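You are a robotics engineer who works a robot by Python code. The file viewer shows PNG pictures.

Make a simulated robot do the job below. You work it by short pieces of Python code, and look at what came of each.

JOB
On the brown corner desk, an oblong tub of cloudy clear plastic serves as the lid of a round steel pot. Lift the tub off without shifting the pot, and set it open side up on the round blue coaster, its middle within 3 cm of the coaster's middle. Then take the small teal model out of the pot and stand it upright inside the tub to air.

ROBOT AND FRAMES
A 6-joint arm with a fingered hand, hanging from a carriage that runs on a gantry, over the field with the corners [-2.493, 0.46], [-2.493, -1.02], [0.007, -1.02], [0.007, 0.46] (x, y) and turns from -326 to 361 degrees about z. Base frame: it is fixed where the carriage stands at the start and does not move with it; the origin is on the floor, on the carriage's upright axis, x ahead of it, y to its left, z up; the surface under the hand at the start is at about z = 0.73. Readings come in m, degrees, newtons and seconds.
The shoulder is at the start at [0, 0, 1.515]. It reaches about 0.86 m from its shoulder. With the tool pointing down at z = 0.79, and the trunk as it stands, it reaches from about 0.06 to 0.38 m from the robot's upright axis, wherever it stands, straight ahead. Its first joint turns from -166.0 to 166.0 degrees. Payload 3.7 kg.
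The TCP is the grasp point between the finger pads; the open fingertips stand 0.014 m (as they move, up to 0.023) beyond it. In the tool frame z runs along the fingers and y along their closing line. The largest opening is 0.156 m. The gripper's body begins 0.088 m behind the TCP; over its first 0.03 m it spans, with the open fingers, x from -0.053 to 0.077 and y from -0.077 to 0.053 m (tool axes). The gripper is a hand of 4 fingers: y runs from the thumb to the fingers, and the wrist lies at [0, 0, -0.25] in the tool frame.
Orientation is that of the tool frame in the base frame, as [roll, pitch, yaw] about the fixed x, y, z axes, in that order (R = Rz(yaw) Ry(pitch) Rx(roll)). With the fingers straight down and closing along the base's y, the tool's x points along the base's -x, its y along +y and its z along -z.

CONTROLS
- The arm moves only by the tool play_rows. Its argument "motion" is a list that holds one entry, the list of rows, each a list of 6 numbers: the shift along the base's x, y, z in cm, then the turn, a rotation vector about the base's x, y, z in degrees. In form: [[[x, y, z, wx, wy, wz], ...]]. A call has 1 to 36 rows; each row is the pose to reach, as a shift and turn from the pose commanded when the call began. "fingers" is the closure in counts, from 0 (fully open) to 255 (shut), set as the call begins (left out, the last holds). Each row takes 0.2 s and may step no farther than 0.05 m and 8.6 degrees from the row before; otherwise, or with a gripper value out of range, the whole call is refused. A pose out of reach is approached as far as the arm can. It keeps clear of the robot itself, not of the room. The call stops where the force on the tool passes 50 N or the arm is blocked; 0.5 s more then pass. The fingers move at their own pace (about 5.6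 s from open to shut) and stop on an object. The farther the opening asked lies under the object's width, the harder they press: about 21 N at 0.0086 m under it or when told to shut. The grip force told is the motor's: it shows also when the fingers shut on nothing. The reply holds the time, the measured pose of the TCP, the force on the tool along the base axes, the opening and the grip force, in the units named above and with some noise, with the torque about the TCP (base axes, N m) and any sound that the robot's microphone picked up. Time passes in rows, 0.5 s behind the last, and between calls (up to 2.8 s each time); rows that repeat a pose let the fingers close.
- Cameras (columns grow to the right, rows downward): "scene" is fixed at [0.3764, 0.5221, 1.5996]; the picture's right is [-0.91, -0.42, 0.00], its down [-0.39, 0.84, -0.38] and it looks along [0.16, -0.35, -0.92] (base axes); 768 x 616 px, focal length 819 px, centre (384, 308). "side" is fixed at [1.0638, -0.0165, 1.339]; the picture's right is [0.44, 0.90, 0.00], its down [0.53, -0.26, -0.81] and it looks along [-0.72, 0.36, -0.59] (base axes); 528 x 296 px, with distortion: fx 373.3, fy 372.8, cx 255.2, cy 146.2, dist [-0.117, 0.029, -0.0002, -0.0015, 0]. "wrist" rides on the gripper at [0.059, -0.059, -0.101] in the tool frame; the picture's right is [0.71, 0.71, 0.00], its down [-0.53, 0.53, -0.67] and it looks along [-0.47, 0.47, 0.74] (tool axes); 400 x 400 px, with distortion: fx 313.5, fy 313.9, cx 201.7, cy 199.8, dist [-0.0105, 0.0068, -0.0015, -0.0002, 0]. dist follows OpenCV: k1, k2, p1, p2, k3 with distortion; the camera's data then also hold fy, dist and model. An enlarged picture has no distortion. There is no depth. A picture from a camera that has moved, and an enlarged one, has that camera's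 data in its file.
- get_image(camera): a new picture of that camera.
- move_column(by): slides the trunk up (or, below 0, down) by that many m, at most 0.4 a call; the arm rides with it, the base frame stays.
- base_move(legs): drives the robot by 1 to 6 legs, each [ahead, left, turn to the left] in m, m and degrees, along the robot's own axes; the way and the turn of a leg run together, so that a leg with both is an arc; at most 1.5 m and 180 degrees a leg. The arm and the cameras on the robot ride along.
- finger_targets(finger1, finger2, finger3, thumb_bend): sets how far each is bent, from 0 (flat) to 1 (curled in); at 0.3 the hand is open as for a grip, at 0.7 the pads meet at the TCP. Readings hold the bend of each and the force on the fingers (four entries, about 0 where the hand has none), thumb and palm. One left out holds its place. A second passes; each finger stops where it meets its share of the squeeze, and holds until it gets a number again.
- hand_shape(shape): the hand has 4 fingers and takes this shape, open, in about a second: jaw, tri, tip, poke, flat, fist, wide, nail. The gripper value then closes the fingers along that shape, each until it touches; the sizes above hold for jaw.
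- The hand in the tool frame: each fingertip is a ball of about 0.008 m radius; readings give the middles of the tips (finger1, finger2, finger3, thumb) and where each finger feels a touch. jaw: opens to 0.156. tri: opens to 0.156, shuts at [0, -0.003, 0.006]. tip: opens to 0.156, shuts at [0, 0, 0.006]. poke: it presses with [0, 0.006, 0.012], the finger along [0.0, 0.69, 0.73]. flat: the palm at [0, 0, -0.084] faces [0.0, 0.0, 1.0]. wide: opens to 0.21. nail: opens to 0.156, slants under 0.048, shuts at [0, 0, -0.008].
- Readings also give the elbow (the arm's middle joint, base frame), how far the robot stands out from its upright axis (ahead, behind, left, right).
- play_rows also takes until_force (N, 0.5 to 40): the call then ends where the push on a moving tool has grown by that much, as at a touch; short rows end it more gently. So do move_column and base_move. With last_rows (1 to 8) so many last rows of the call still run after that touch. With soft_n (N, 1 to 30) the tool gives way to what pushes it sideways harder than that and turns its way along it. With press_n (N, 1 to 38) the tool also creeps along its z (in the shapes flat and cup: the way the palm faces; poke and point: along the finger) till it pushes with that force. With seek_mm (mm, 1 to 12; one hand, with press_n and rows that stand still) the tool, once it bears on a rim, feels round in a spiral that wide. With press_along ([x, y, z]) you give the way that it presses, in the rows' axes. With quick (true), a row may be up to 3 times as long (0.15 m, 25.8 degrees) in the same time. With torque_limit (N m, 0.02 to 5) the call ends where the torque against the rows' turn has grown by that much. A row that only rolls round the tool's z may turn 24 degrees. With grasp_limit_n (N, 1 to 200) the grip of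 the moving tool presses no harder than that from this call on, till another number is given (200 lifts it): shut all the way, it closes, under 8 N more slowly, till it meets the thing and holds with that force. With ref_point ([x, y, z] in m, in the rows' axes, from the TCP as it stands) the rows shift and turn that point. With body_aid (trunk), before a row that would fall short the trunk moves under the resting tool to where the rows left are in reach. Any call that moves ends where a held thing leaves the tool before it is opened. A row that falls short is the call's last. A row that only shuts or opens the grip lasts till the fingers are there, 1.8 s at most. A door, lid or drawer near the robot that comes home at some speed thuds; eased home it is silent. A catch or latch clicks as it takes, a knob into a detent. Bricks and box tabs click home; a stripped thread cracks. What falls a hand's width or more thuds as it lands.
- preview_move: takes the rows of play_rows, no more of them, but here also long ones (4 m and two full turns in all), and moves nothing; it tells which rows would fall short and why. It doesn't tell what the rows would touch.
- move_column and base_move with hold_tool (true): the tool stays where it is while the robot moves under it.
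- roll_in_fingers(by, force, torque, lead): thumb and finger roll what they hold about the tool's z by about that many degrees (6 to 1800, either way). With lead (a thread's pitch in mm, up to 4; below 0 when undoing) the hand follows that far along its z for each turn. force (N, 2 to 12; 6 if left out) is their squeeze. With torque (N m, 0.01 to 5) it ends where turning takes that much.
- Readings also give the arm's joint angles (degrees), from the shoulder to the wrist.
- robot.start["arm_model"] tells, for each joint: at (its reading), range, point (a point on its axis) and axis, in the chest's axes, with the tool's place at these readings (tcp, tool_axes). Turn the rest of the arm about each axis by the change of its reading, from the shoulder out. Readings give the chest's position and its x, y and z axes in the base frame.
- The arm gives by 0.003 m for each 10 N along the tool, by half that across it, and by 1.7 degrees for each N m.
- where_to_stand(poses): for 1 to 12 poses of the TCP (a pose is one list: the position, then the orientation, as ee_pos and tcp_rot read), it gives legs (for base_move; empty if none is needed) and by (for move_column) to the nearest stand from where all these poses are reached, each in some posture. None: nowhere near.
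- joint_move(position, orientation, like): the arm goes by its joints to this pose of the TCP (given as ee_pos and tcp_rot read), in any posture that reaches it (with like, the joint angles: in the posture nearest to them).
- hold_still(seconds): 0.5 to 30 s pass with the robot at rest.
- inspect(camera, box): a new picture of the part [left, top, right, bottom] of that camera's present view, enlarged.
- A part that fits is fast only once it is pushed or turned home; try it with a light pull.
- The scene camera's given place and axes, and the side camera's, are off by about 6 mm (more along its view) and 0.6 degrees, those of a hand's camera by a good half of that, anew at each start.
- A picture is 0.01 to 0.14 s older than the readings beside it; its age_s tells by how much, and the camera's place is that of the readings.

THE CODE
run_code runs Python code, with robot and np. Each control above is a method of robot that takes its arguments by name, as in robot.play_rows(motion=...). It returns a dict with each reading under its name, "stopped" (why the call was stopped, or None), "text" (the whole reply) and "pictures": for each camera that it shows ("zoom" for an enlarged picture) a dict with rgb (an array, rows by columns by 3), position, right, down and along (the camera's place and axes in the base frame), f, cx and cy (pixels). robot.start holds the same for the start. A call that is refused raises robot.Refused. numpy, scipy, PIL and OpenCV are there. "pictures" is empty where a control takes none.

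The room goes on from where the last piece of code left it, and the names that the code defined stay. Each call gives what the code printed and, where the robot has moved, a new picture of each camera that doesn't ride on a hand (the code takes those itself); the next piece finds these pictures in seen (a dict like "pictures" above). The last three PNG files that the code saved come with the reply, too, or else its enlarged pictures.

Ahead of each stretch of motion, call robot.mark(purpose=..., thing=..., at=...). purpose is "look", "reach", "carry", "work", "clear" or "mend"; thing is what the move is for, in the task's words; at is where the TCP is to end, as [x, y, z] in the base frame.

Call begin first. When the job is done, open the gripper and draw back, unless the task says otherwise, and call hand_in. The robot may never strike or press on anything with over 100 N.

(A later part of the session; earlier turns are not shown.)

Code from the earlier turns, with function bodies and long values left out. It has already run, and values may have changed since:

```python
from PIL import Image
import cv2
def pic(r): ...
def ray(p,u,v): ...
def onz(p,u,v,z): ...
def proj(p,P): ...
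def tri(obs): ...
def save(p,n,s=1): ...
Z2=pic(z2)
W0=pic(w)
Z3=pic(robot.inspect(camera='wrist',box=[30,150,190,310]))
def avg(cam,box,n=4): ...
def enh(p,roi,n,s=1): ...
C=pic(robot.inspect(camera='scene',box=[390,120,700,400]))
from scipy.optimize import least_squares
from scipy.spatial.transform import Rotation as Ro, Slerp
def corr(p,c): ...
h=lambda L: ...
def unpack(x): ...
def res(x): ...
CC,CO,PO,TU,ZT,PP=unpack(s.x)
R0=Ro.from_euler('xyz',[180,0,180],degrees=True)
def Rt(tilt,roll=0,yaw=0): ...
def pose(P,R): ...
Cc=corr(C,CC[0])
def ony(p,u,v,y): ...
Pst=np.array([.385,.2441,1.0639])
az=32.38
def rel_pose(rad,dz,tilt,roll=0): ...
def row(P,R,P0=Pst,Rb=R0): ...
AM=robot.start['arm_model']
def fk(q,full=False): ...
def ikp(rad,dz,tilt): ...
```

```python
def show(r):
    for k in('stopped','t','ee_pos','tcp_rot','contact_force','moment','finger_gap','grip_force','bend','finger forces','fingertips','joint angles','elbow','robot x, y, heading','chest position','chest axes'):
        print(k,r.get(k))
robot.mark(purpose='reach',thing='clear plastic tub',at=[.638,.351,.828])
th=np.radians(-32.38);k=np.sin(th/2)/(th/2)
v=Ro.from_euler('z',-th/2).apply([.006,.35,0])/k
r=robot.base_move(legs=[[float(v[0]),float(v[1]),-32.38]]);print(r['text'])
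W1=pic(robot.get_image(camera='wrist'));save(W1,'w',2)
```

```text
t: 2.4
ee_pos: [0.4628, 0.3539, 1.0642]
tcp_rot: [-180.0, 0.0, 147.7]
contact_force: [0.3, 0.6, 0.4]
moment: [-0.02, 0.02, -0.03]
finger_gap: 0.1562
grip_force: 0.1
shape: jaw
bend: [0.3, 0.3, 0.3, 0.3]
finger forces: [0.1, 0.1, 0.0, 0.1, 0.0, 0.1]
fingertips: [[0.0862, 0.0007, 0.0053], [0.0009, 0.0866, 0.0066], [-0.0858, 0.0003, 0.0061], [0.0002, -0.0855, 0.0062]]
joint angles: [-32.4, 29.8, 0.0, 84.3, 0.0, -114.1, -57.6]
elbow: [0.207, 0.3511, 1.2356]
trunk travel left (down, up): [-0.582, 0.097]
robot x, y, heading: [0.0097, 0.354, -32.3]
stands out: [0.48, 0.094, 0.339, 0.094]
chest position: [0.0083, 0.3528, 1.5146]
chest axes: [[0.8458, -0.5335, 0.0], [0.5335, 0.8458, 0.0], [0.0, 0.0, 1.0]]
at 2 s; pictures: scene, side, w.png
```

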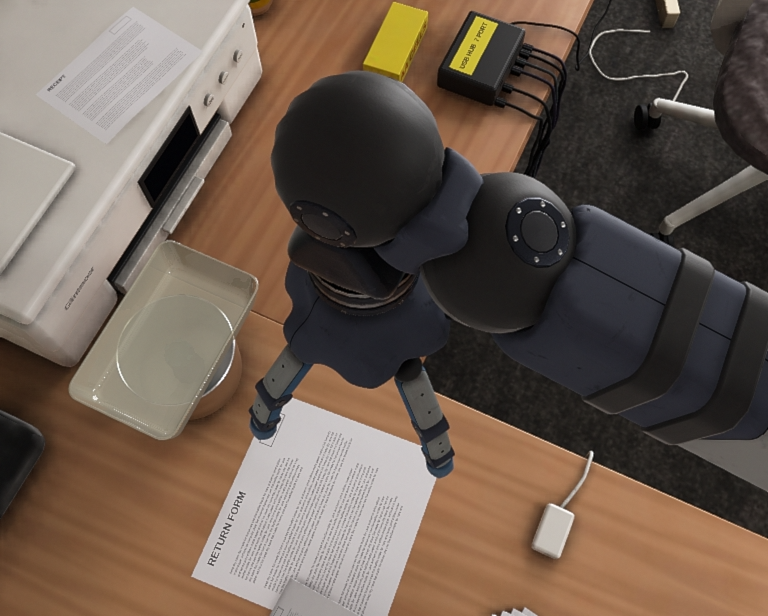

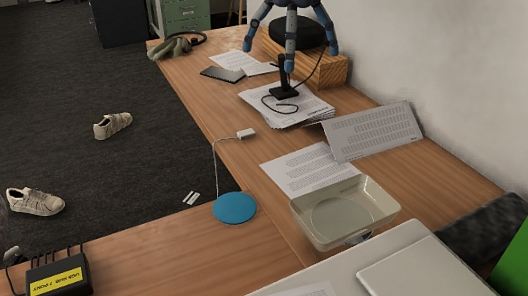

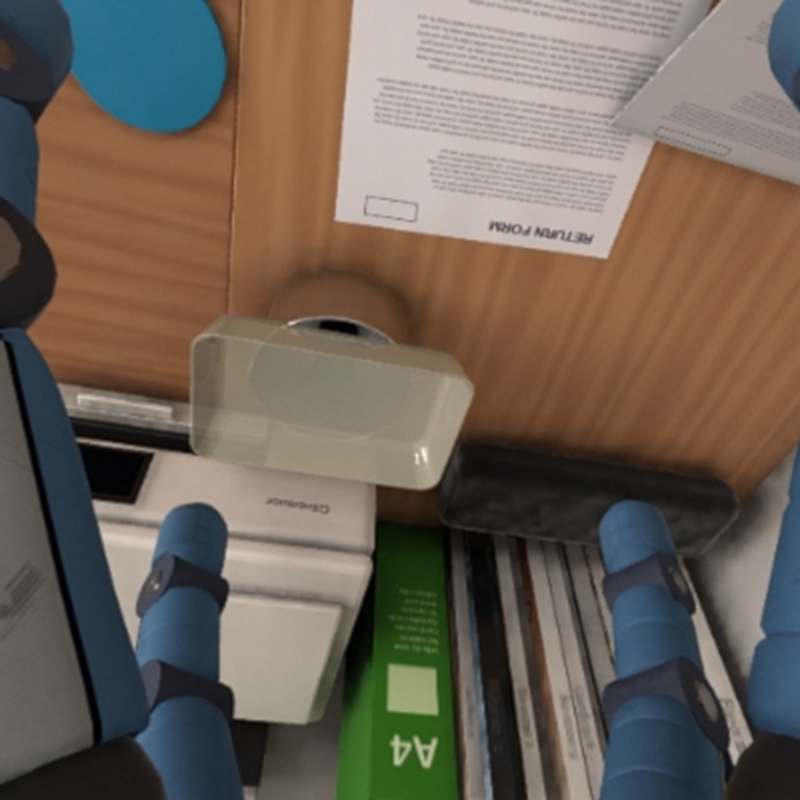

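```python
Z4=avg('wrist',[85,115,245,275],1)
BASE=np.array([.007,.3533])
cmdP=np.array([.4628,.3539,1.064]);cmdR=Rt(0,-32.3)
def azof(P): return np.degrees(np.arctan2(P[1]-BASE[1],P[0]-BASE[0]))
def ease(n): 
    s=np.arange(1,n+1)/n;return s*s*(3-2*s)
def mk(path): return [[row(np.array(P),R,cmdP,cmdR) for P,R in path]]
def play(path,**kw):
    global cmdP,cmdR
    r=robot.play_rows(motion=mk(path),**kw)
    if r['stopped'] is None: cmdP,cmdR=np.array(path[-1][0]),path[-1][1]
    else: cmdP,cmdR=np.array(r['ee_pos']),Ro.from_euler('xyz',r['tcp_rot'],degrees=True)
    return r
def col(by,**kw):
    global cmdP
    r=robot.move_column(by=by,**kw)
    if not kw.get('hold_tool'):
        cmdP=cmdP+[0,0,by] if r['stopped'] is None else np.array(r['ee_pos'])
    return r
P1=np.array([.6286,.351,1.197]);path=[]
for s in ease(14):
    P=cmdP+(P1-cmdP)*s;path.append((P,Rt(18*s,-32.38+77.38*s,azof(P))))
pv=robot.preview_move(motion=mk(path));print(pv['text'])
m=np.array(mk(path)[0]);print(np.linalg.norm(np.diff(m[:,3:],axis=0),axis=1).max())
if 'every row is in reach' in pv['text']:
    path=[]
    for s in ease(15):
        P=cmdP+(P1-cmdP)*s;path.append((P,Rt(18*s,-32.38+77.38*s,azof(P))))
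    r=play(path,fingers=185);print(r['text'])
    if r['stopped'] is None and np.linalg.norm(np.array(r['ee_pos'])-P1)<.004:
        r=col(-.325);print(r['text'])
    W2=pic(robot.get_image(camera='wrist'));save(W2,'w',2)
```

```text
every row is in reach
fingertips at the last pose, as now bent (base frame): [[0.573, 0.291, 1.172], [0.574, 0.413, 1.172], [0.689, 0.412, 1.21], [0.689, 0.291, 1.21]]
8.427577170760673
t: 5.8
ee_pos: [0.6285, 0.3538, 1.1969]
tcp_rot: [-167.1, 12.9, -133.7]
contact_force: [0.0, -0.5, 0.1]
moment: [0.0, 0.01, 0.01]
finger_gap: 0.0425
grip_force: 0.0
shape: jaw
bend: [0.59, 0.59, 0.59, 0.59]
finger forces: [0.0, 0.1, 0.0, 0.0, 0.0, 0.1]
fingertips: [[0.0291, 0.001, 0.0053], [-0.0007, 0.0294, 0.0052], [-0.0289, 0.0006, 0.0061], [0.0004, -0.029, 0.0053]]
joint angles: [-32.2, 53.3, 0.0, 64.9, 1.2, -100.0, -136.0]
elbow: [0.2992, 0.3531, 1.3416]
joints allow a turn about the tool's z of: [310.0, -40.0]
trunk travel left (down, up): [-0.582, 0.097]
robot x, y, heading: [0.0098, 0.3543, -32.4]
stands out: [0.586, 0.094, 0.394, 0.094]
chest position: [0.0084, 0.3533, 1.5146]
chest axes: [[0.8457, -0.5337, 0.0], [0.5337, 0.8457, 0.0], [0.0, 0.0, 1.0]]
t: 10.3
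ee_pos: [0.6293, 0.3529, 0.8732]
tcp_rot: [-167.1, 12.9, -133.8]
contact_force: [-0.4, -0.2, 0.6]
moment: [0.0, -0.01, -0.01]
finger_gap: 0.0425
grip_force: 0.1
shape: jaw
bend: [0.59, 0.59, 0.59, 0.59]
finger forces: [0.0, 0.1, 0.0, 0.1, 0.0, 0.1]
fingertips: [[0.0291, 0.001, 0.0053], [-0.0007, 0.0294, 0.0052], [-0.0289, 0.0006, 0.0061], [0.0004, -0.029, 0.0053]]
joint angles: [-32.1, 53.4, 0.0, 64.7, 1.2, -100.0, -136.0]
elbow: [0.3028, 0.3548, 1.0156]
trunk travel left (down, up): [-0.257, 0.422]
robot x, y, heading: [0.0098, 0.3543, -32.4]
stands out: [0.587, 0.094, 0.393, 0.094]
chest position: [0.0075, 0.3548, 1.1911]
chest axes: [[0.8457, -0.5337, 0.0], [0.5337, 0.8457, 0.0], [0.0, 0.0, 1.0]]
at 10 s; pictures: scene, side, w.png
```

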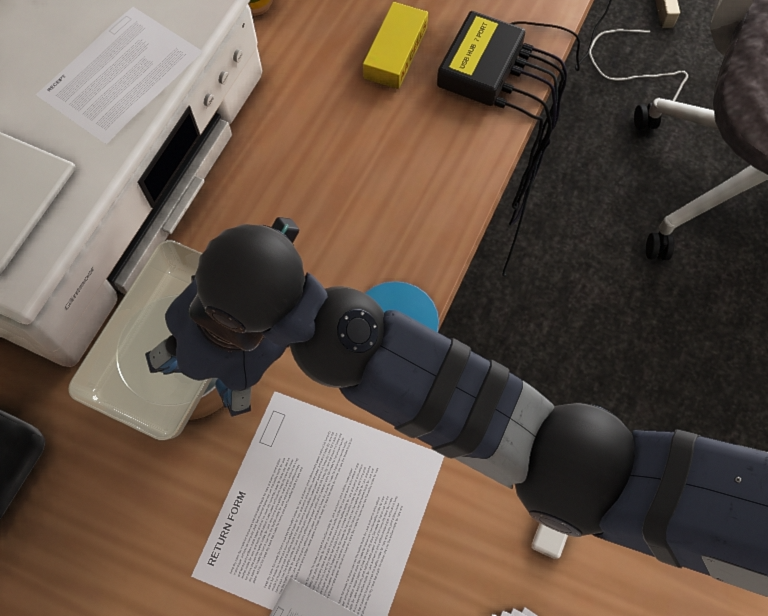

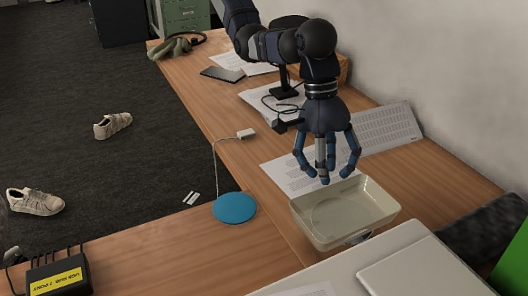

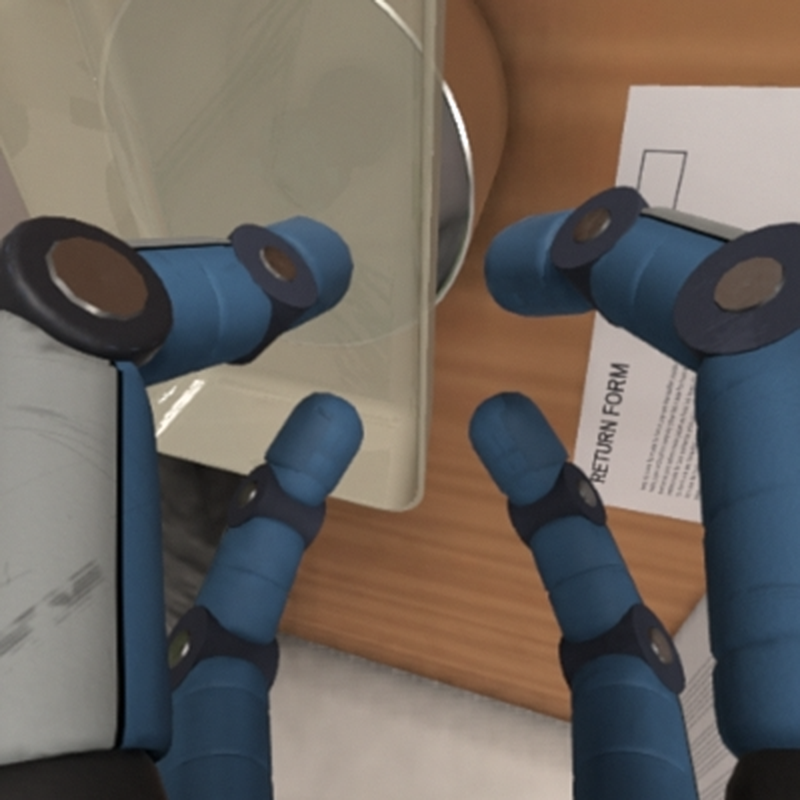

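```python
def corr(p,c):
    # correction in the camera's own frame
    q=dict(p);M=np.array([p['right'],p['down'],p['along']]).T
    M2=M@Ro.from_rotvec(c[3:]).as_matrix()
    q['position']=np.array(p['position'])+M@c[:3]
    q['right'],q['down'],q['along']=M2.T
    return q
def toolpose(r): return np.array(r['ee_pos']),Ro.from_euler('xyz',r['tcp_rot'],degrees=True)
rr=robot.get_image(camera='wrist');print(rr.keys());W2=pic(rr)
print([pic(robot.get_image(camera='wrist'))['position'] for _ in range(3)])
Pm,Rm=toolpose(r)
print('cam in tool',Rm.inv().apply(W2['position']-Pm),[Rm.inv().apply(W2[k]) for k in('right','down','along')])
Pm0,Rm0=toolpose(robot.start);print(Rm0.inv().apply(W0['position']-Pm0))
def overlay(p,curves,n,s=2):
    im=np.array(Image.fromarray(p['rgb']).resize((p['rgb'].shape[1]*s,p['rgb'].shape[0]*s),Image.LANCZOS))
    for c in curves:
        for u,v in proj(p,np.array(c)):
            if abs(u)<5000 and abs(v)<5000: cv2.circle(im,(int(round((u+.5)*s-.5)),int(round((v+.5)*s-.5))),1,(255,0,0),-1)
    Image.fromarray(im).save(n+'.png')
an=np.linspace(0,2*np.pi,60)
def circ(x,y,z,r): return np.c_[x+r*np.cos(an),y+r*np.sin(an),z+0*an]
def ball(p,P,r=.008):
    d=P-p['position'];d/=np.linalg.norm(d);a=np.cross(d,p['right']);a/=np.linalg.norm(a);b=np.cross(d,a)
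    return P+r*(np.outer(np.cos(an[::2]),a)+np.outer(np.sin(an[::2]),b))
def rect(x,y,z,a,b,th):
    s=np.linspace(-1,1,40);L=np.r_[np.c_[s*a,0*s+b],np.c_[s*a,0*s-b],np.c_[0*s+a,s*b],np.c_[0*s-a,s*b]]
    return Ro.from_euler('z',th).apply(np.c_[L,0*L[:,0]])+[x,y,z]
tips=[Pm+Rm.apply(t) for t in ([.029,0,.0057],[0,.029,.0057],[-.029,0,.0057],[0,-.029,.0057])]
overlay(W2,[circ(*PO),rect(*TU),PP]+[ball(W2,t) for t in tips],'w')
Z5=avg('side',[270,110,410,255],1);save(Z5,'z5',2)
save(Z4,'z4',2)
```

```text
dict_keys(['stopped', 'text', 'taken', 'pictures'])
[array([0.5986, 0.2682, 0.9684]), array([0.5986, 0.2682, 0.9684]), array([0.5986, 0.2682, 0.9684])]
cam in tool [ 0.059  -0.0604 -0.1002] [array([ 0.7069,  0.7074, -0.0007]), array([-0.5263,  0.5253, -0.6685]), array([-0.4726,  0.473 ,  0.7435])]
[ 0.0575 -0.0573 -0.1013]
at 10 s; pictures: w.png, z5.png, z4.png
```

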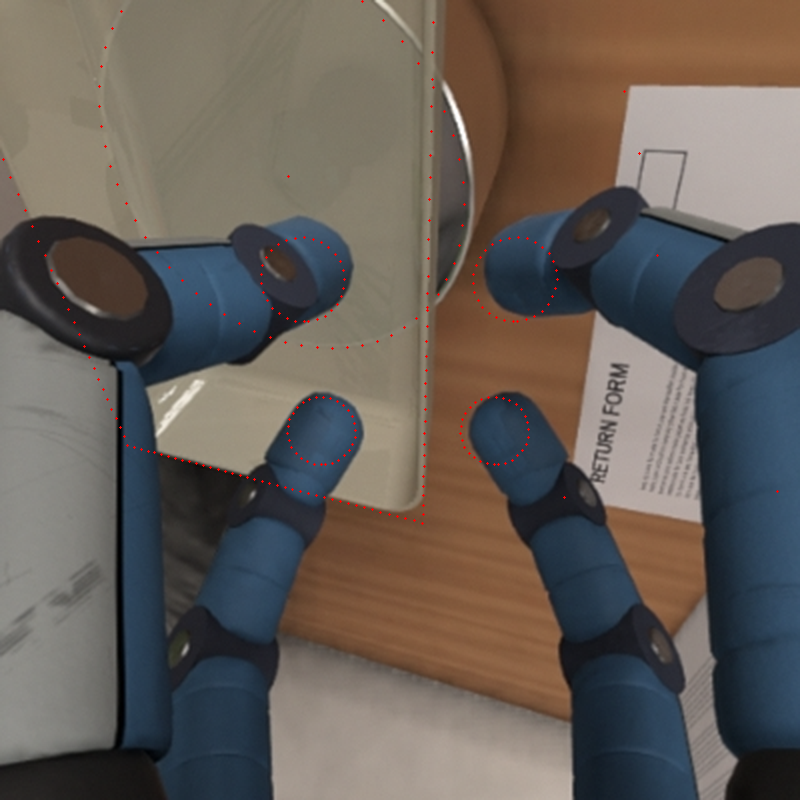

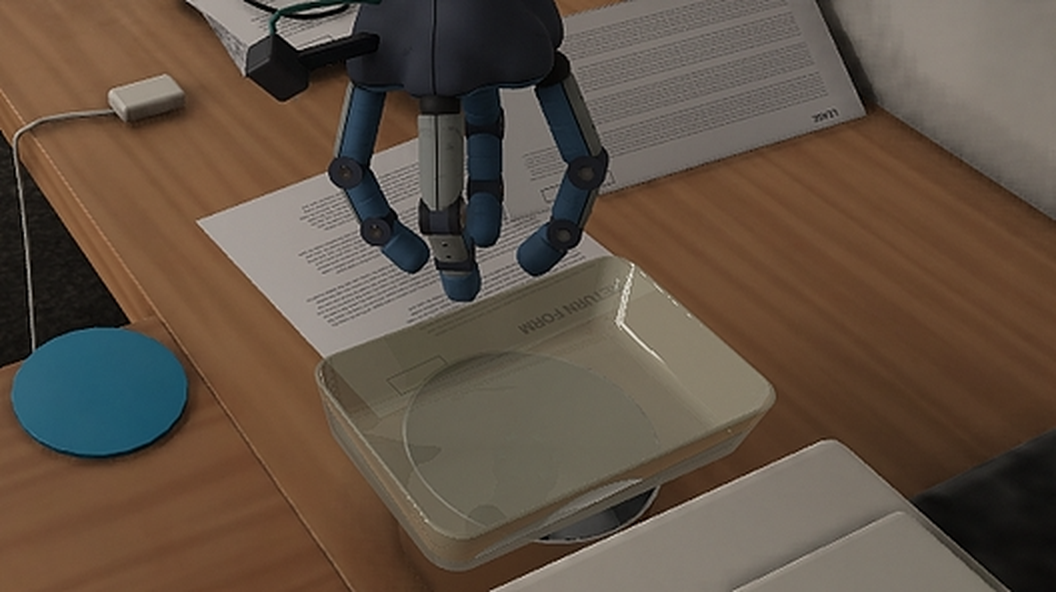

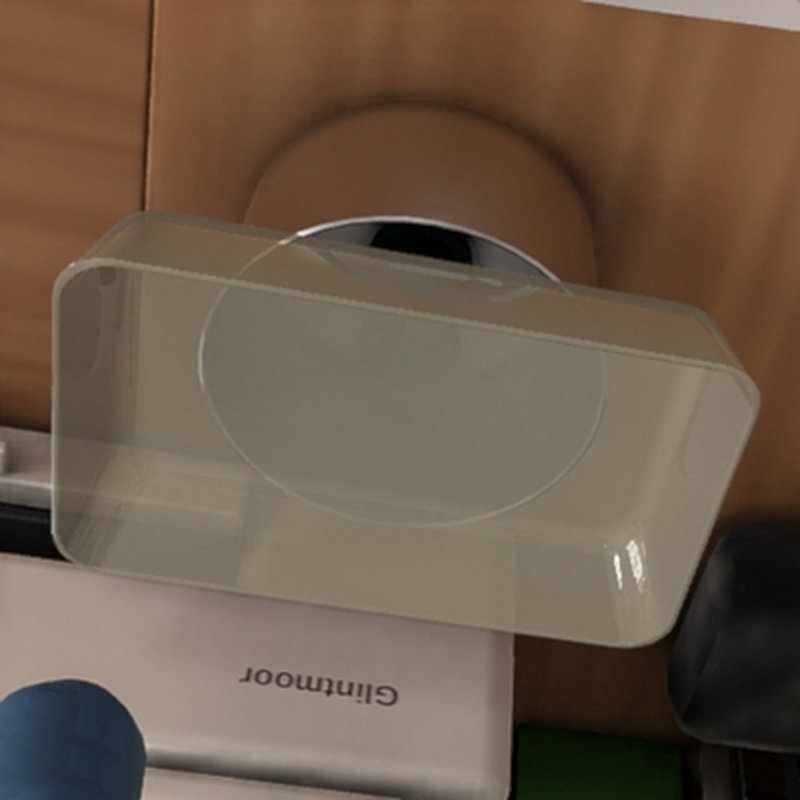

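```python
print(cmdR.as_euler('xyz',degrees=True),np.degrees((Rm*cmdR.inv()).as_rotvec()))
G=cmdP+[.0087,-.0015,-.0455]
path=[(cmdP+(G-cmdP)*s,cmdR) for s in ease(7)]
pv=robot.preview_move(motion=mk(path));print(pv['text'])
if 'every row is in reach' in pv['text']:
    r=play(path,until_force=5);print(r['text'])
    if r['stopped'] is None and np.linalg.norm(np.array(r['ee_pos'])-G)<.005:
        r=play([(cmdP,cmdR)]*2,fingers=255);print(r['text'])
    W3=pic(robot.get_image(camera='wrist'));save(W3,'w',2)
    Z5=avg('side',[270,140,410,255],1);save(Z5,'z5',2)
```

```text
[-167.0607   12.6214 -133.775 ] [ 0.2276 -0.1651 -0.0163]
every row is in reach
fingertips at the last pose, as now bent (base frame): [[0.62, 0.33, 0.814], [0.621, 0.371, 0.814], [0.66, 0.371, 0.827], [0.659, 0.33, 0.827]]
t: 12.8
ee_pos: [0.6392, 0.3519, 0.8258]
tcp_rot: [-167.2, 12.9, -133.8]
contact_force: [0.5, 0.8, -0.1]
moment: [-0.01, -0.02, 0.0]
finger_gap: 0.0425
grip_force: 0.0
shape: jaw
bend: [0.59, 0.59, 0.59, 0.59]
finger forces: [0.0, 0.1, 0.0, 0.0, 0.1, 0.1]
fingertips: [[0.0291, 0.001, 0.0053], [-0.0007, 0.0294, 0.0052], [-0.0289, 0.0006, 0.0061], [0.0004, -0.029, 0.0053]]
joint angles: [-32.6, 52.6, 0.0, 56.3, 4.8, -90.7, -139.2]
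elbow: [0.299, 0.3567, 1.0091]
joints allow a turn about the tool's z of: [340.0, -70.0]
trunk travel left (down, up): [-0.257, 0.422]
robot x, y, heading: [0.0098, 0.3543, -32.4]
stands out: [0.595, 0.094, 0.398, 0.094]
chest position: [0.0075, 0.3548, 1.1911]
chest axes: [[0.8457, -0.5337, 0.0], [0.5337, 0.8457, 0.0], [0.0, 0.0, 1.0]]
t: 15.2
ee_pos: [0.6389, 0.3526, 0.826]
tcp_rot: [-167.2, 12.9, -133.8]
contact_force: [0.1, -0.2, 0.8]
mean force: [0.1, 0.02, 0.09]
moment: [0.02, 0.0, 0.0]
finger_gap: 0.004
grip_force: 20.3
shape: jaw
bend: [0.7, 0.7, 0.7, 0.69]
finger forces: [18.8, 18.6, 19.6, 0.0, 22.1, 0.1]
fingertips: [[0.009, 0.0011, 0.0065], [0.0011, 0.009, 0.005], [-0.0086, 0.0, 0.0046], [-0.0006, -0.0075, 0.0053]]
touch: [[0.0058, -0.0007, 0.0069], [-0.0015, 0.006, 0.0057], [-0.0043, 0.0008, 0.0047], [0.0012, -0.0042, 0.0046]]
joint angles: [-32.6, 52.5, 0.0, 56.2, 5.1, -90.6, -139.5]
elbow: [0.2988, 0.355, 1.0141]
joints allow a turn about the tool's z of: [340.0, -70.0]
trunk travel left (down, up): [-0.257, 0.422]
robot x, y, heading: [0.0098, 0.3543, -32.4]
stands out: [0.579, 0.094, 0.381, 0.094]
chest position: [0.0075, 0.3548, 1.1911]
chest axes: [[0.8457, -0.5337, 0.0], [0.5337, 0.8457, 0.0], [0.0, 0.0, 1.0]]
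at 15 s; pictures: scene, side, w.png, z5.png
```

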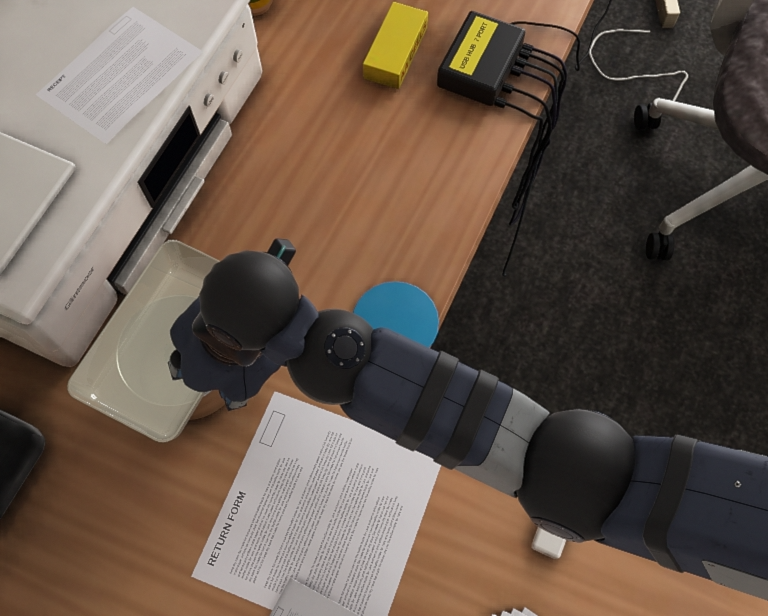

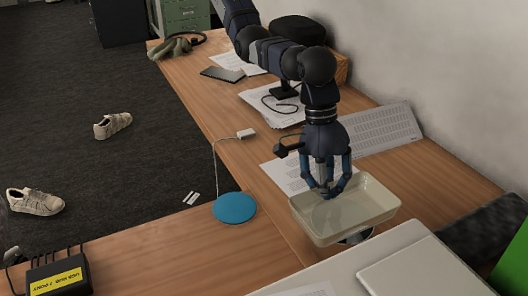

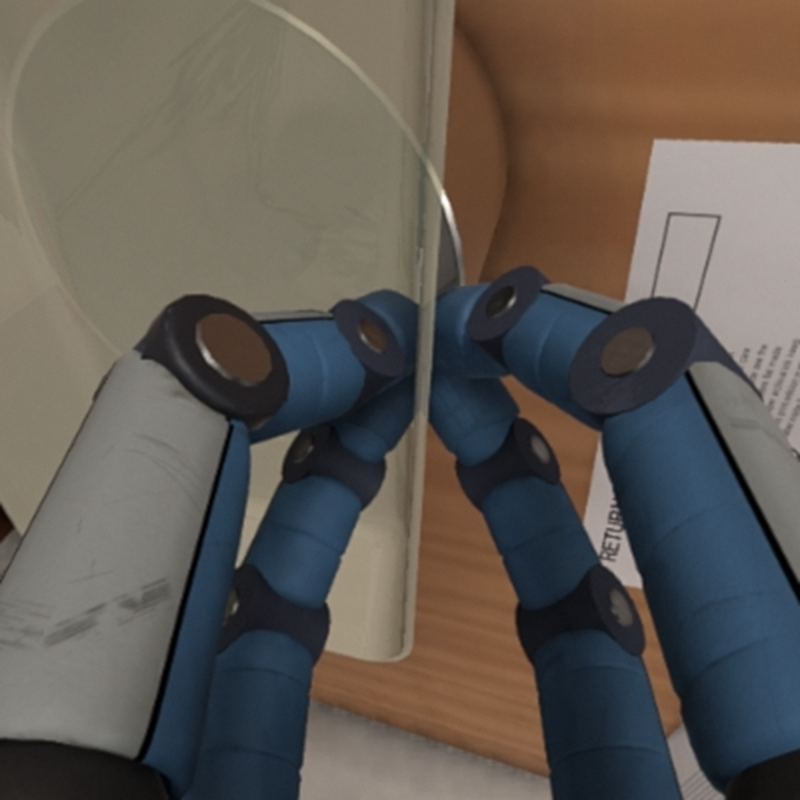

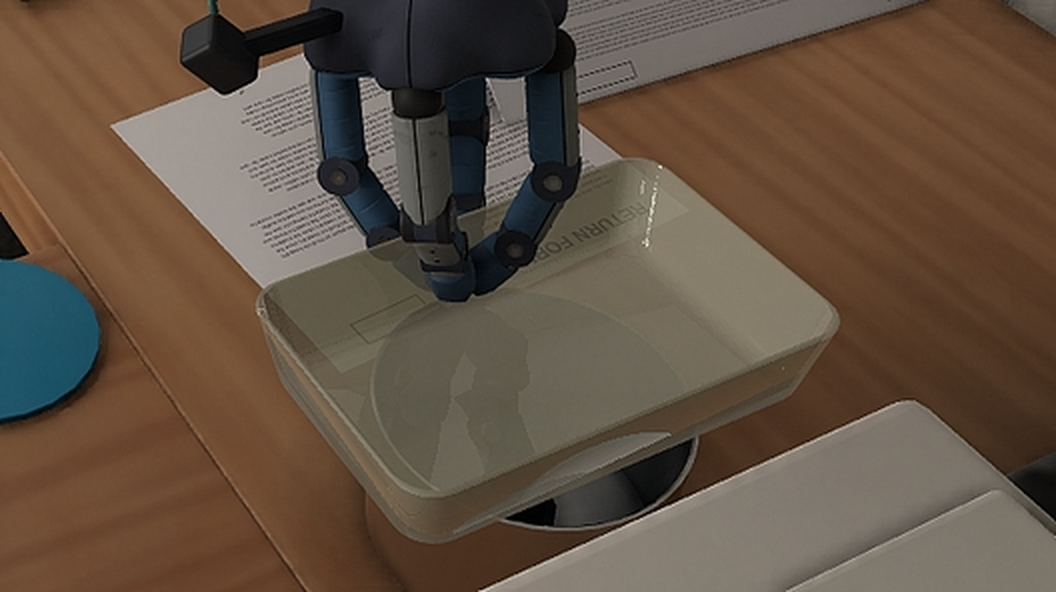

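```python
BASE=np.array([.0075,.354])
OFF=np.array([.0012,.0023,-.0003])   # measured minus commanded
cmdP=cmdP+OFF; cmdR=Ro.from_rotvec(np.radians([.2,-.15,0]))*cmdR
azc=azof(CO);T=np.array([CO[0],CO[1],0])-Ro.from_euler('z',azc,degrees=True).apply([.057,-.0015,0]);T[2]=.783
print(azc,T,ikp(np.linalg.norm(T[:2]-BASE),.76-1.19,15))
def bez(Ps,s):
    Ps=[np.array(p,float) for p in Ps]
    while len(Ps)>1: Ps=[a+(b-a)*s for a,b in zip(Ps,Ps[1:])]
    return Ps[0]
def sm(x): x=np.clip(x,0,1);return x*x*(3-2*x)
P0=cmdP.copy();path=[]
for s in ease(20):
    P=bez([P0,P0+[0,0,.05],P0+[0,0,.075],T+[0,0,.11],T],s)
    path.append((P,Rt(18-2*sm((s-.2)/.6),45,azof(P))))
print(np.array([p for p,_ in path]))
pv=robot.preview_move(motion=mk(path));print(pv['text'])
if 'every row is in reach' in pv['text']:
    robot.mark(purpose='carry',thing='clear plastic tub',at=[float(T[0]),float(T[1]),.76])
    r=play(path);print(r['text'])
    W4=pic(robot.get_image(camera='wrist'));save(W4,'w',2)
    Z5=avg('side',[165,150,305,250],1);save(Z5,'z5',2)
    Z6=avg('scene',[270,200,530,430],1);save(Z6,'z6')
```

```text
-16.833887482544736 [0.4578 0.2193 0.783 ] (array([  22.4,   99.8, -107.3]), 'sing deg', np.float64(23.2), 'elbow', array([ 0.162,  0.   , -0.3  ]), 'err', np.float64(0.0))
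[[0.6385 0.3518 0.8276]
 [0.6385 0.3518 0.8317]
 [0.6383 0.3517 0.8378]
 [0.6378 0.3513 0.8453]
 [0.6361 0.35   0.8536]
 [0.6324 0.3473 0.8619]
 [0.6258 0.3425 0.8695]
 [0.6153 0.3348 0.8757]
 [0.6006 0.324  0.8796]
 [0.582  0.3104 0.8808]
 [0.5604 0.2946 0.8788]
 [0.5374 0.2777 0.8732]
 [0.515  0.2612 0.8642]
 [0.495  0.2466 0.8522]
 [0.4791 0.2349 0.8378]
 [0.468  0.2268 0.8225]
 [0.4615 0.222  0.8075]
 [0.4586 0.2199 0.7948]
 [0.4579 0.2194 0.7862]
 [0.4578 0.2193 0.783 ]]
would fall short: row 12, 13, 14, 15, 16 (row 12: joint 5 at its end (1 is at the shoulder); short by 0.02 m and 1.0 degrees; another posture of the arm reaches the last pose; with body_aid the robot looks for a place from which the rows are in reach)
fingertips at the last pose, as now bent (base frame): [[0.451, 0.214, 0.775], [0.454, 0.225, 0.776], [0.466, 0.222, 0.78], [0.462, 0.211, 0.78]]
at 15 s; pictures: scene, side
```

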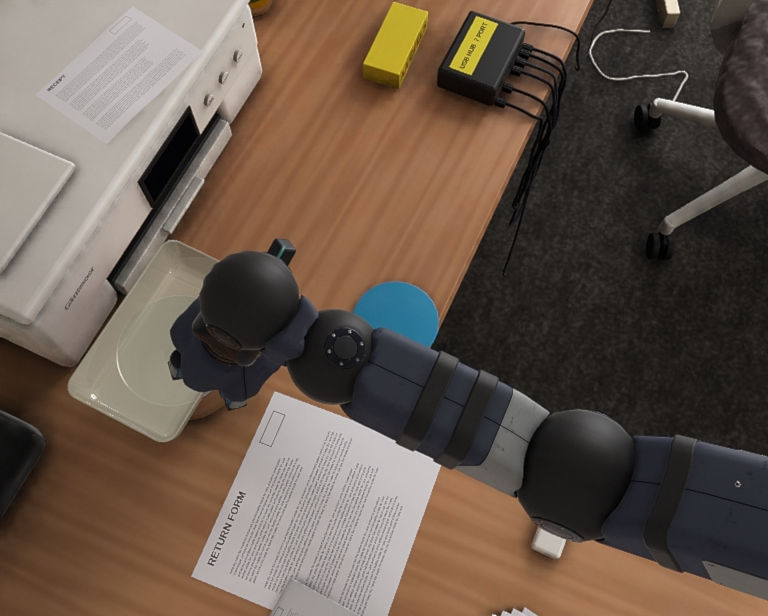

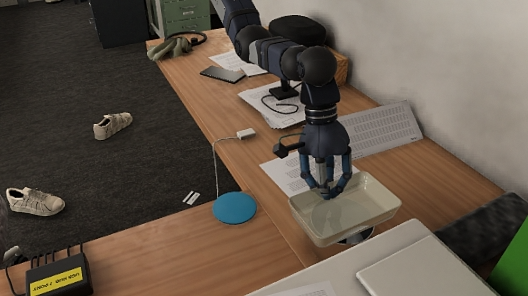

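```python
path=[]
for s in ease(20):
    P=bez([P0,P0+[0,0,.04],P0+[0,0,.062],T+[.012,.009,.065],T],s)
    path.append((P,Rt(18-2*sm((s-.7)/.3),45,azof(P))))
    print(P,ikp(np.linalg.norm(P[:2]-BASE),P[2]-1.19,18-2*sm((s-.7)/.3))[0])
pv=robot.preview_move(motion=mk(path));print(pv['text'])
if 'every row is in reach' in pv['text']:
    robot.mark(purpose='carry',thing='clear plastic tub',at=[float(T[0]),float(T[1]),.76])
    r=play(path);print(r['text'])
    W4=pic(robot.get_image(camera='wrist'));save(W4,'w',2)
    Z5=avg('side',[165,150,305,250],1);save(Z5,'z5',2)
    Z6=avg('scene',[270,200,530,430],1);save(Z6,'z6')
```

```text
[0.6385 0.3518 0.8274] [ 52.7  56.3 -91. ]
[0.6385 0.3518 0.8306] [ 52.8  56.7 -91.5]
[0.6384 0.3517 0.8355] [ 53.   57.3 -92.4]
[0.6378 0.3513 0.8415] [ 53.3  58.2 -93.5]
[0.6362 0.3501 0.8479] [ 53.3  59.6 -94.9]
[0.6328 0.3476 0.8541] [ 52.9  61.7 -96.6]
[0.6265 0.343  0.8593] [ 52.   64.9 -98.9]
[0.6167 0.3358 0.8627] [  50.3   69.2 -101.5]
[0.6028 0.3256 0.8638] [  48.    74.5 -104.5]
[0.585  0.3126 0.8622] [  45.    80.4 -107.4]
[0.5643 0.2975 0.8578] [  41.6   86.5 -110.1]
[0.542  0.2811 0.8508] [  38.    92.2 -112.2]
[0.52   0.265  0.8416] [  34.4   97.1 -113.6]
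[0.5    0.2503 0.8309] [  31.3  100.6 -114.3]
[0.4836 0.2383 0.8195] [  28.8  102.6 -114.4]
[0.4716 0.2295 0.8083] [  26.8  103.6 -113.8]
[0.4639 0.2238 0.7982] [  25.3  103.9 -112.9]
[0.4599 0.2208 0.7902] [  24.3  103.7 -111.9]
[0.4582 0.2196 0.7849] [  23.7  103.4 -111.1]
[0.4578 0.2193 0.783 ] [  23.5  103.3 -110.8]
every row is in reach
fingertips at the last pose, as now bent (base frame): [[0.451, 0.214, 0.775], [0.454, 0.225, 0.776], [0.466, 0.222, 0.78], [0.462, 0.211, 0.78]]
t: 19.5
ee_pos: [0.4572, 0.218, 0.7829]
tcp_rot: [-168.2, 10.8, -150.1]
contact_force: [0.5, 0.6, -0.4]
moment: [0.0, -0.01, 0.01]
finger_gap: 0.004
grip_force: 20.8
shape: jaw
bend: [0.7, 0.7, 0.7, 0.69]
finger forces: [21.3, 19.7, 20.8, 0.0, 25.0, 0.0]
fingertips: [[0.009, 0.0011, 0.0065], [0.0011, 0.009, 0.005], [-0.0086, 0.0, 0.0046], [-0.0006, -0.0075, 0.0053]]
touch: [[0.0058, -0.0013, 0.007], [-0.0011, 0.0054, 0.0065], [-0.0038, 0.0006, 0.005], [0.0016, -0.003, 0.0046]]
joint angles: [-15.4, 23.6, 0.0, 103.1, -1.0, -110.9, -134.7]
elbow: [0.1705, 0.3063, 0.8938]
joints allow a turn about the tool's z of: [300.0, -30.0]
trunk travel left (down, up): [-0.257, 0.422]
robot x, y, heading: [0.0098, 0.3543, -32.4]
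stands out: [0.495, 0.094, 0.173, 0.094]
chest position: [0.0075, 0.3548, 1.1911]
chest axes: [[0.8457, -0.5337, 0.0], [0.5337, 0.8457, 0.0], [0.0, 0.0, 1.0]]
at 20 s; pictures: scene, side, w.png, z5.png, z6.png
```

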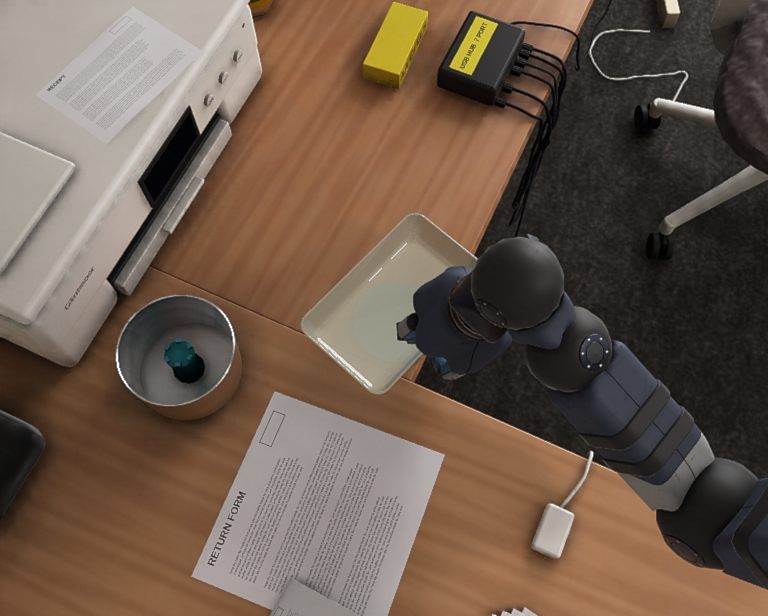

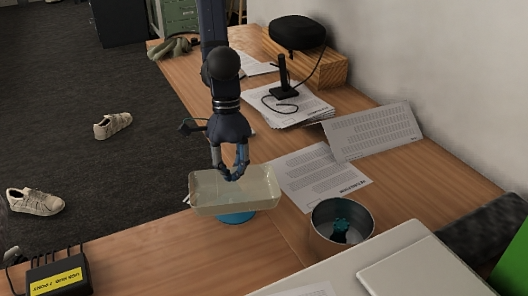

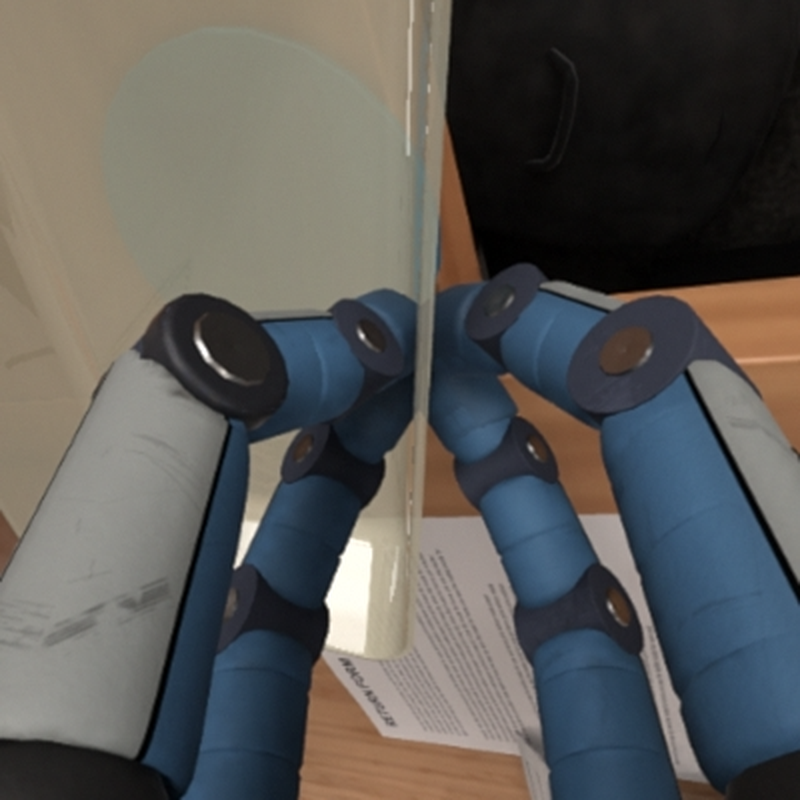

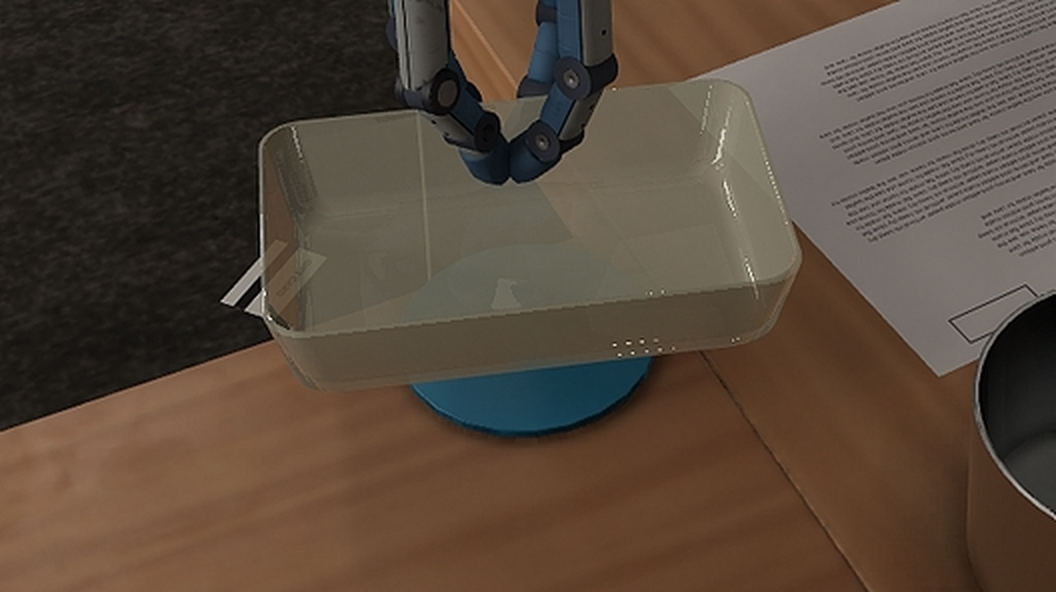

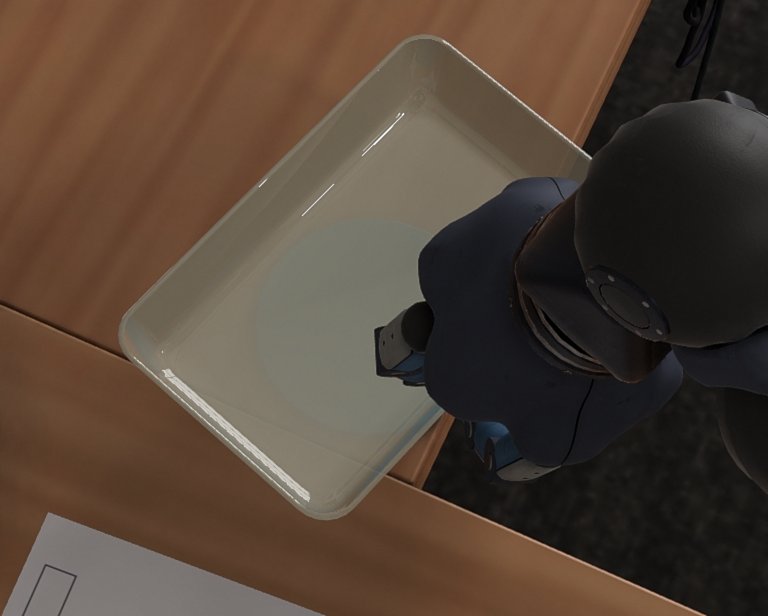

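```python
def corrw(p,c):
    q=dict(p);R=Ro.from_rotvec(c[3:]).as_matrix()
    q['position']=np.array(p['position'])+c[:3]
    for k in('right','down','along'): q[k]=R@np.array(p[k])
    return q
def fit_tub(obs,x0):
    def f(x):
        R=Ro.from_euler('xyz',x[3:],degrees=True);n=R.apply([0,0,1]);out=[]
        for p,L in obs:
            for uv in L:
                o,d=ray(p,*uv);X=o+d*((x[:3]-o)@n)/(d@n);l=R.inv().apply(X-x[:3])
                out.append(max(abs(l[0])-TU[3],abs(l[1])-TU[4])*1000)
        return out
    s=least_squares(f,x0,x_scale=[.001]*3+[1]*3);return s.x,s.fun.round(1)
print(fit_tub([(corrw(Z6,CC[0]),[(480,68),(570,140),(350,93),(262,182),(170,273),(170,399),(270,489),(390,473),(430,428)]),
 (corrw(Z5,CC[1]),h([(330,117),(400,111),(660,84),(258,190),(261,290),(772,165),(790,220),(350,331),(520,312),(720,290)]))],[.512,.2,.8,0,0,-16.5]))
A2=avg('scene',[110,290,250,420],3);B2=avg('side',[298,190,386,255],3)
for p,n,s in((A2,'a',1),(B2,'b',2)):
    save({'rgb':(255*np.clip(p['f32']/160,0,1)**.6).astype(np.uint8)},n,s)
```

```text
(array([  0.509 ,   0.2031,   0.8011,  -0.2294,  -2.6942, -17.3976]), array([-0. ,  0.5, -0.1, -0.9, -1.1,  0.1,  0.1, -1. , -1.7,  0. , -0.6,  0.3, -0.4, -1.1, -0.7, -0.6, -0.3, -0.3, -0.2]))
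at 20 s; pictures: a.png, b.png
```

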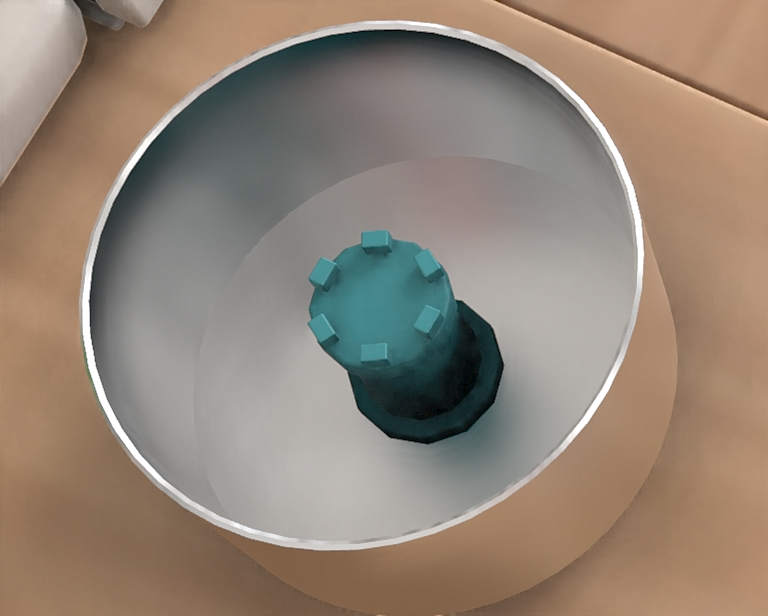

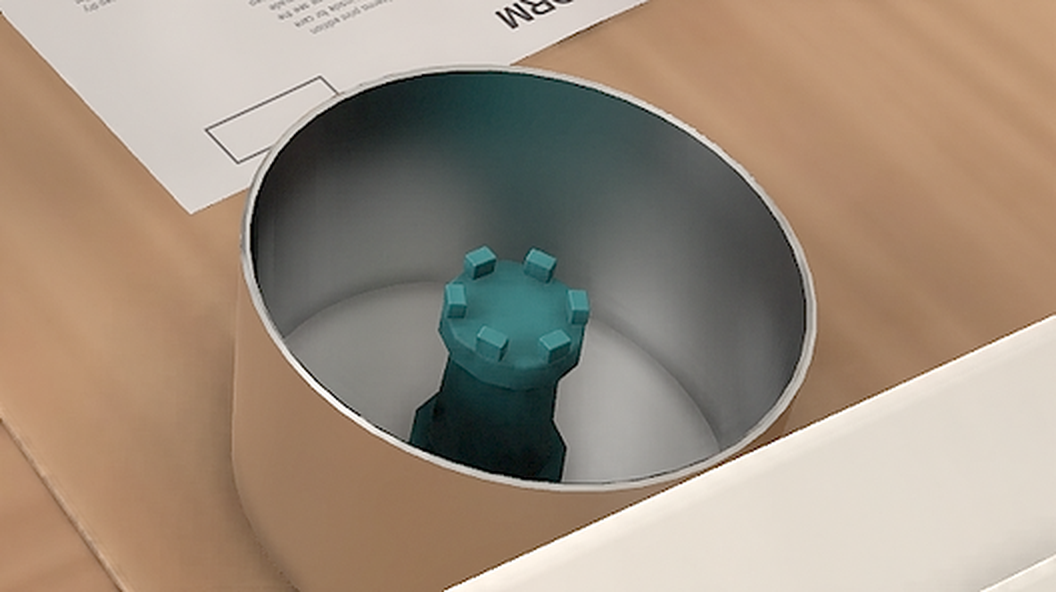

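```python
P0=cmdP.copy();G=P0+[.002,-.0015,-.0262];path=[]
for s in ease(7):
    P=P0+(G-P0)*[sm(s/.7),sm(s/.7),s];path.append((P,Rt(16-2.6*sm(s/.75),45,azof(P))))
r=play(path,until_force=2.5);print(r['text'])
W4=pic(robot.get_image(camera='wrist'));save(W4,'w',2)
Z5=avg('side',[165,150,305,250],1);save(Z5,'z5',2)
Z6=avg('scene',[270,200,530,430],1);save(Z6,'z6')
```

```text
t: 21.4
ee_pos: [0.4589, 0.2175, 0.7577]
tcp_rot: [-170.5, 9.4, -151.0]
contact_force: [0.3, 0.9, 2.4]
moment: [0.01, 0.0, -0.01]
finger_gap: 0.004
grip_force: 21.0
shape: jaw
bend: [0.7, 0.7, 0.7, 0.69]
finger forces: [22.4, 19.6, 21.3, 0.0, 26.3, 0.1]
fingertips: [[0.009, 0.0011, 0.0065], [0.0011, 0.009, 0.005], [-0.0086, 0.0, 0.0046], [-0.0006, -0.0075, 0.0053]]
touch: [[0.0055, -0.002, 0.006], [-0.0008, 0.0051, 0.0063], [-0.005, 0.0007, 0.0054], [0.0014, -0.0053, 0.0052]]
joint angles: [-15.5, 23.7, 0.0, 97.4, 0.0, -107.7, -135.0]
elbow: [0.1692, 0.3055, 0.8924]
joints allow a turn about the tool's z of: [300.0, -40.0]
trunk travel left (down, up): [-0.257, 0.422]
robot x, y, heading: [0.0098, 0.3543, -32.4]
stands out: [0.498, 0.094, 0.174, 0.094]
chest position: [0.0076, 0.3548, 1.1911]
chest axes: [[0.8457, -0.5337, 0.0], [0.5337, 0.8457, 0.0], [-0.0001, 0.0, 1.0]]
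at 21 s; pictures: scene, side, w.png, z5.png, z6.png
```

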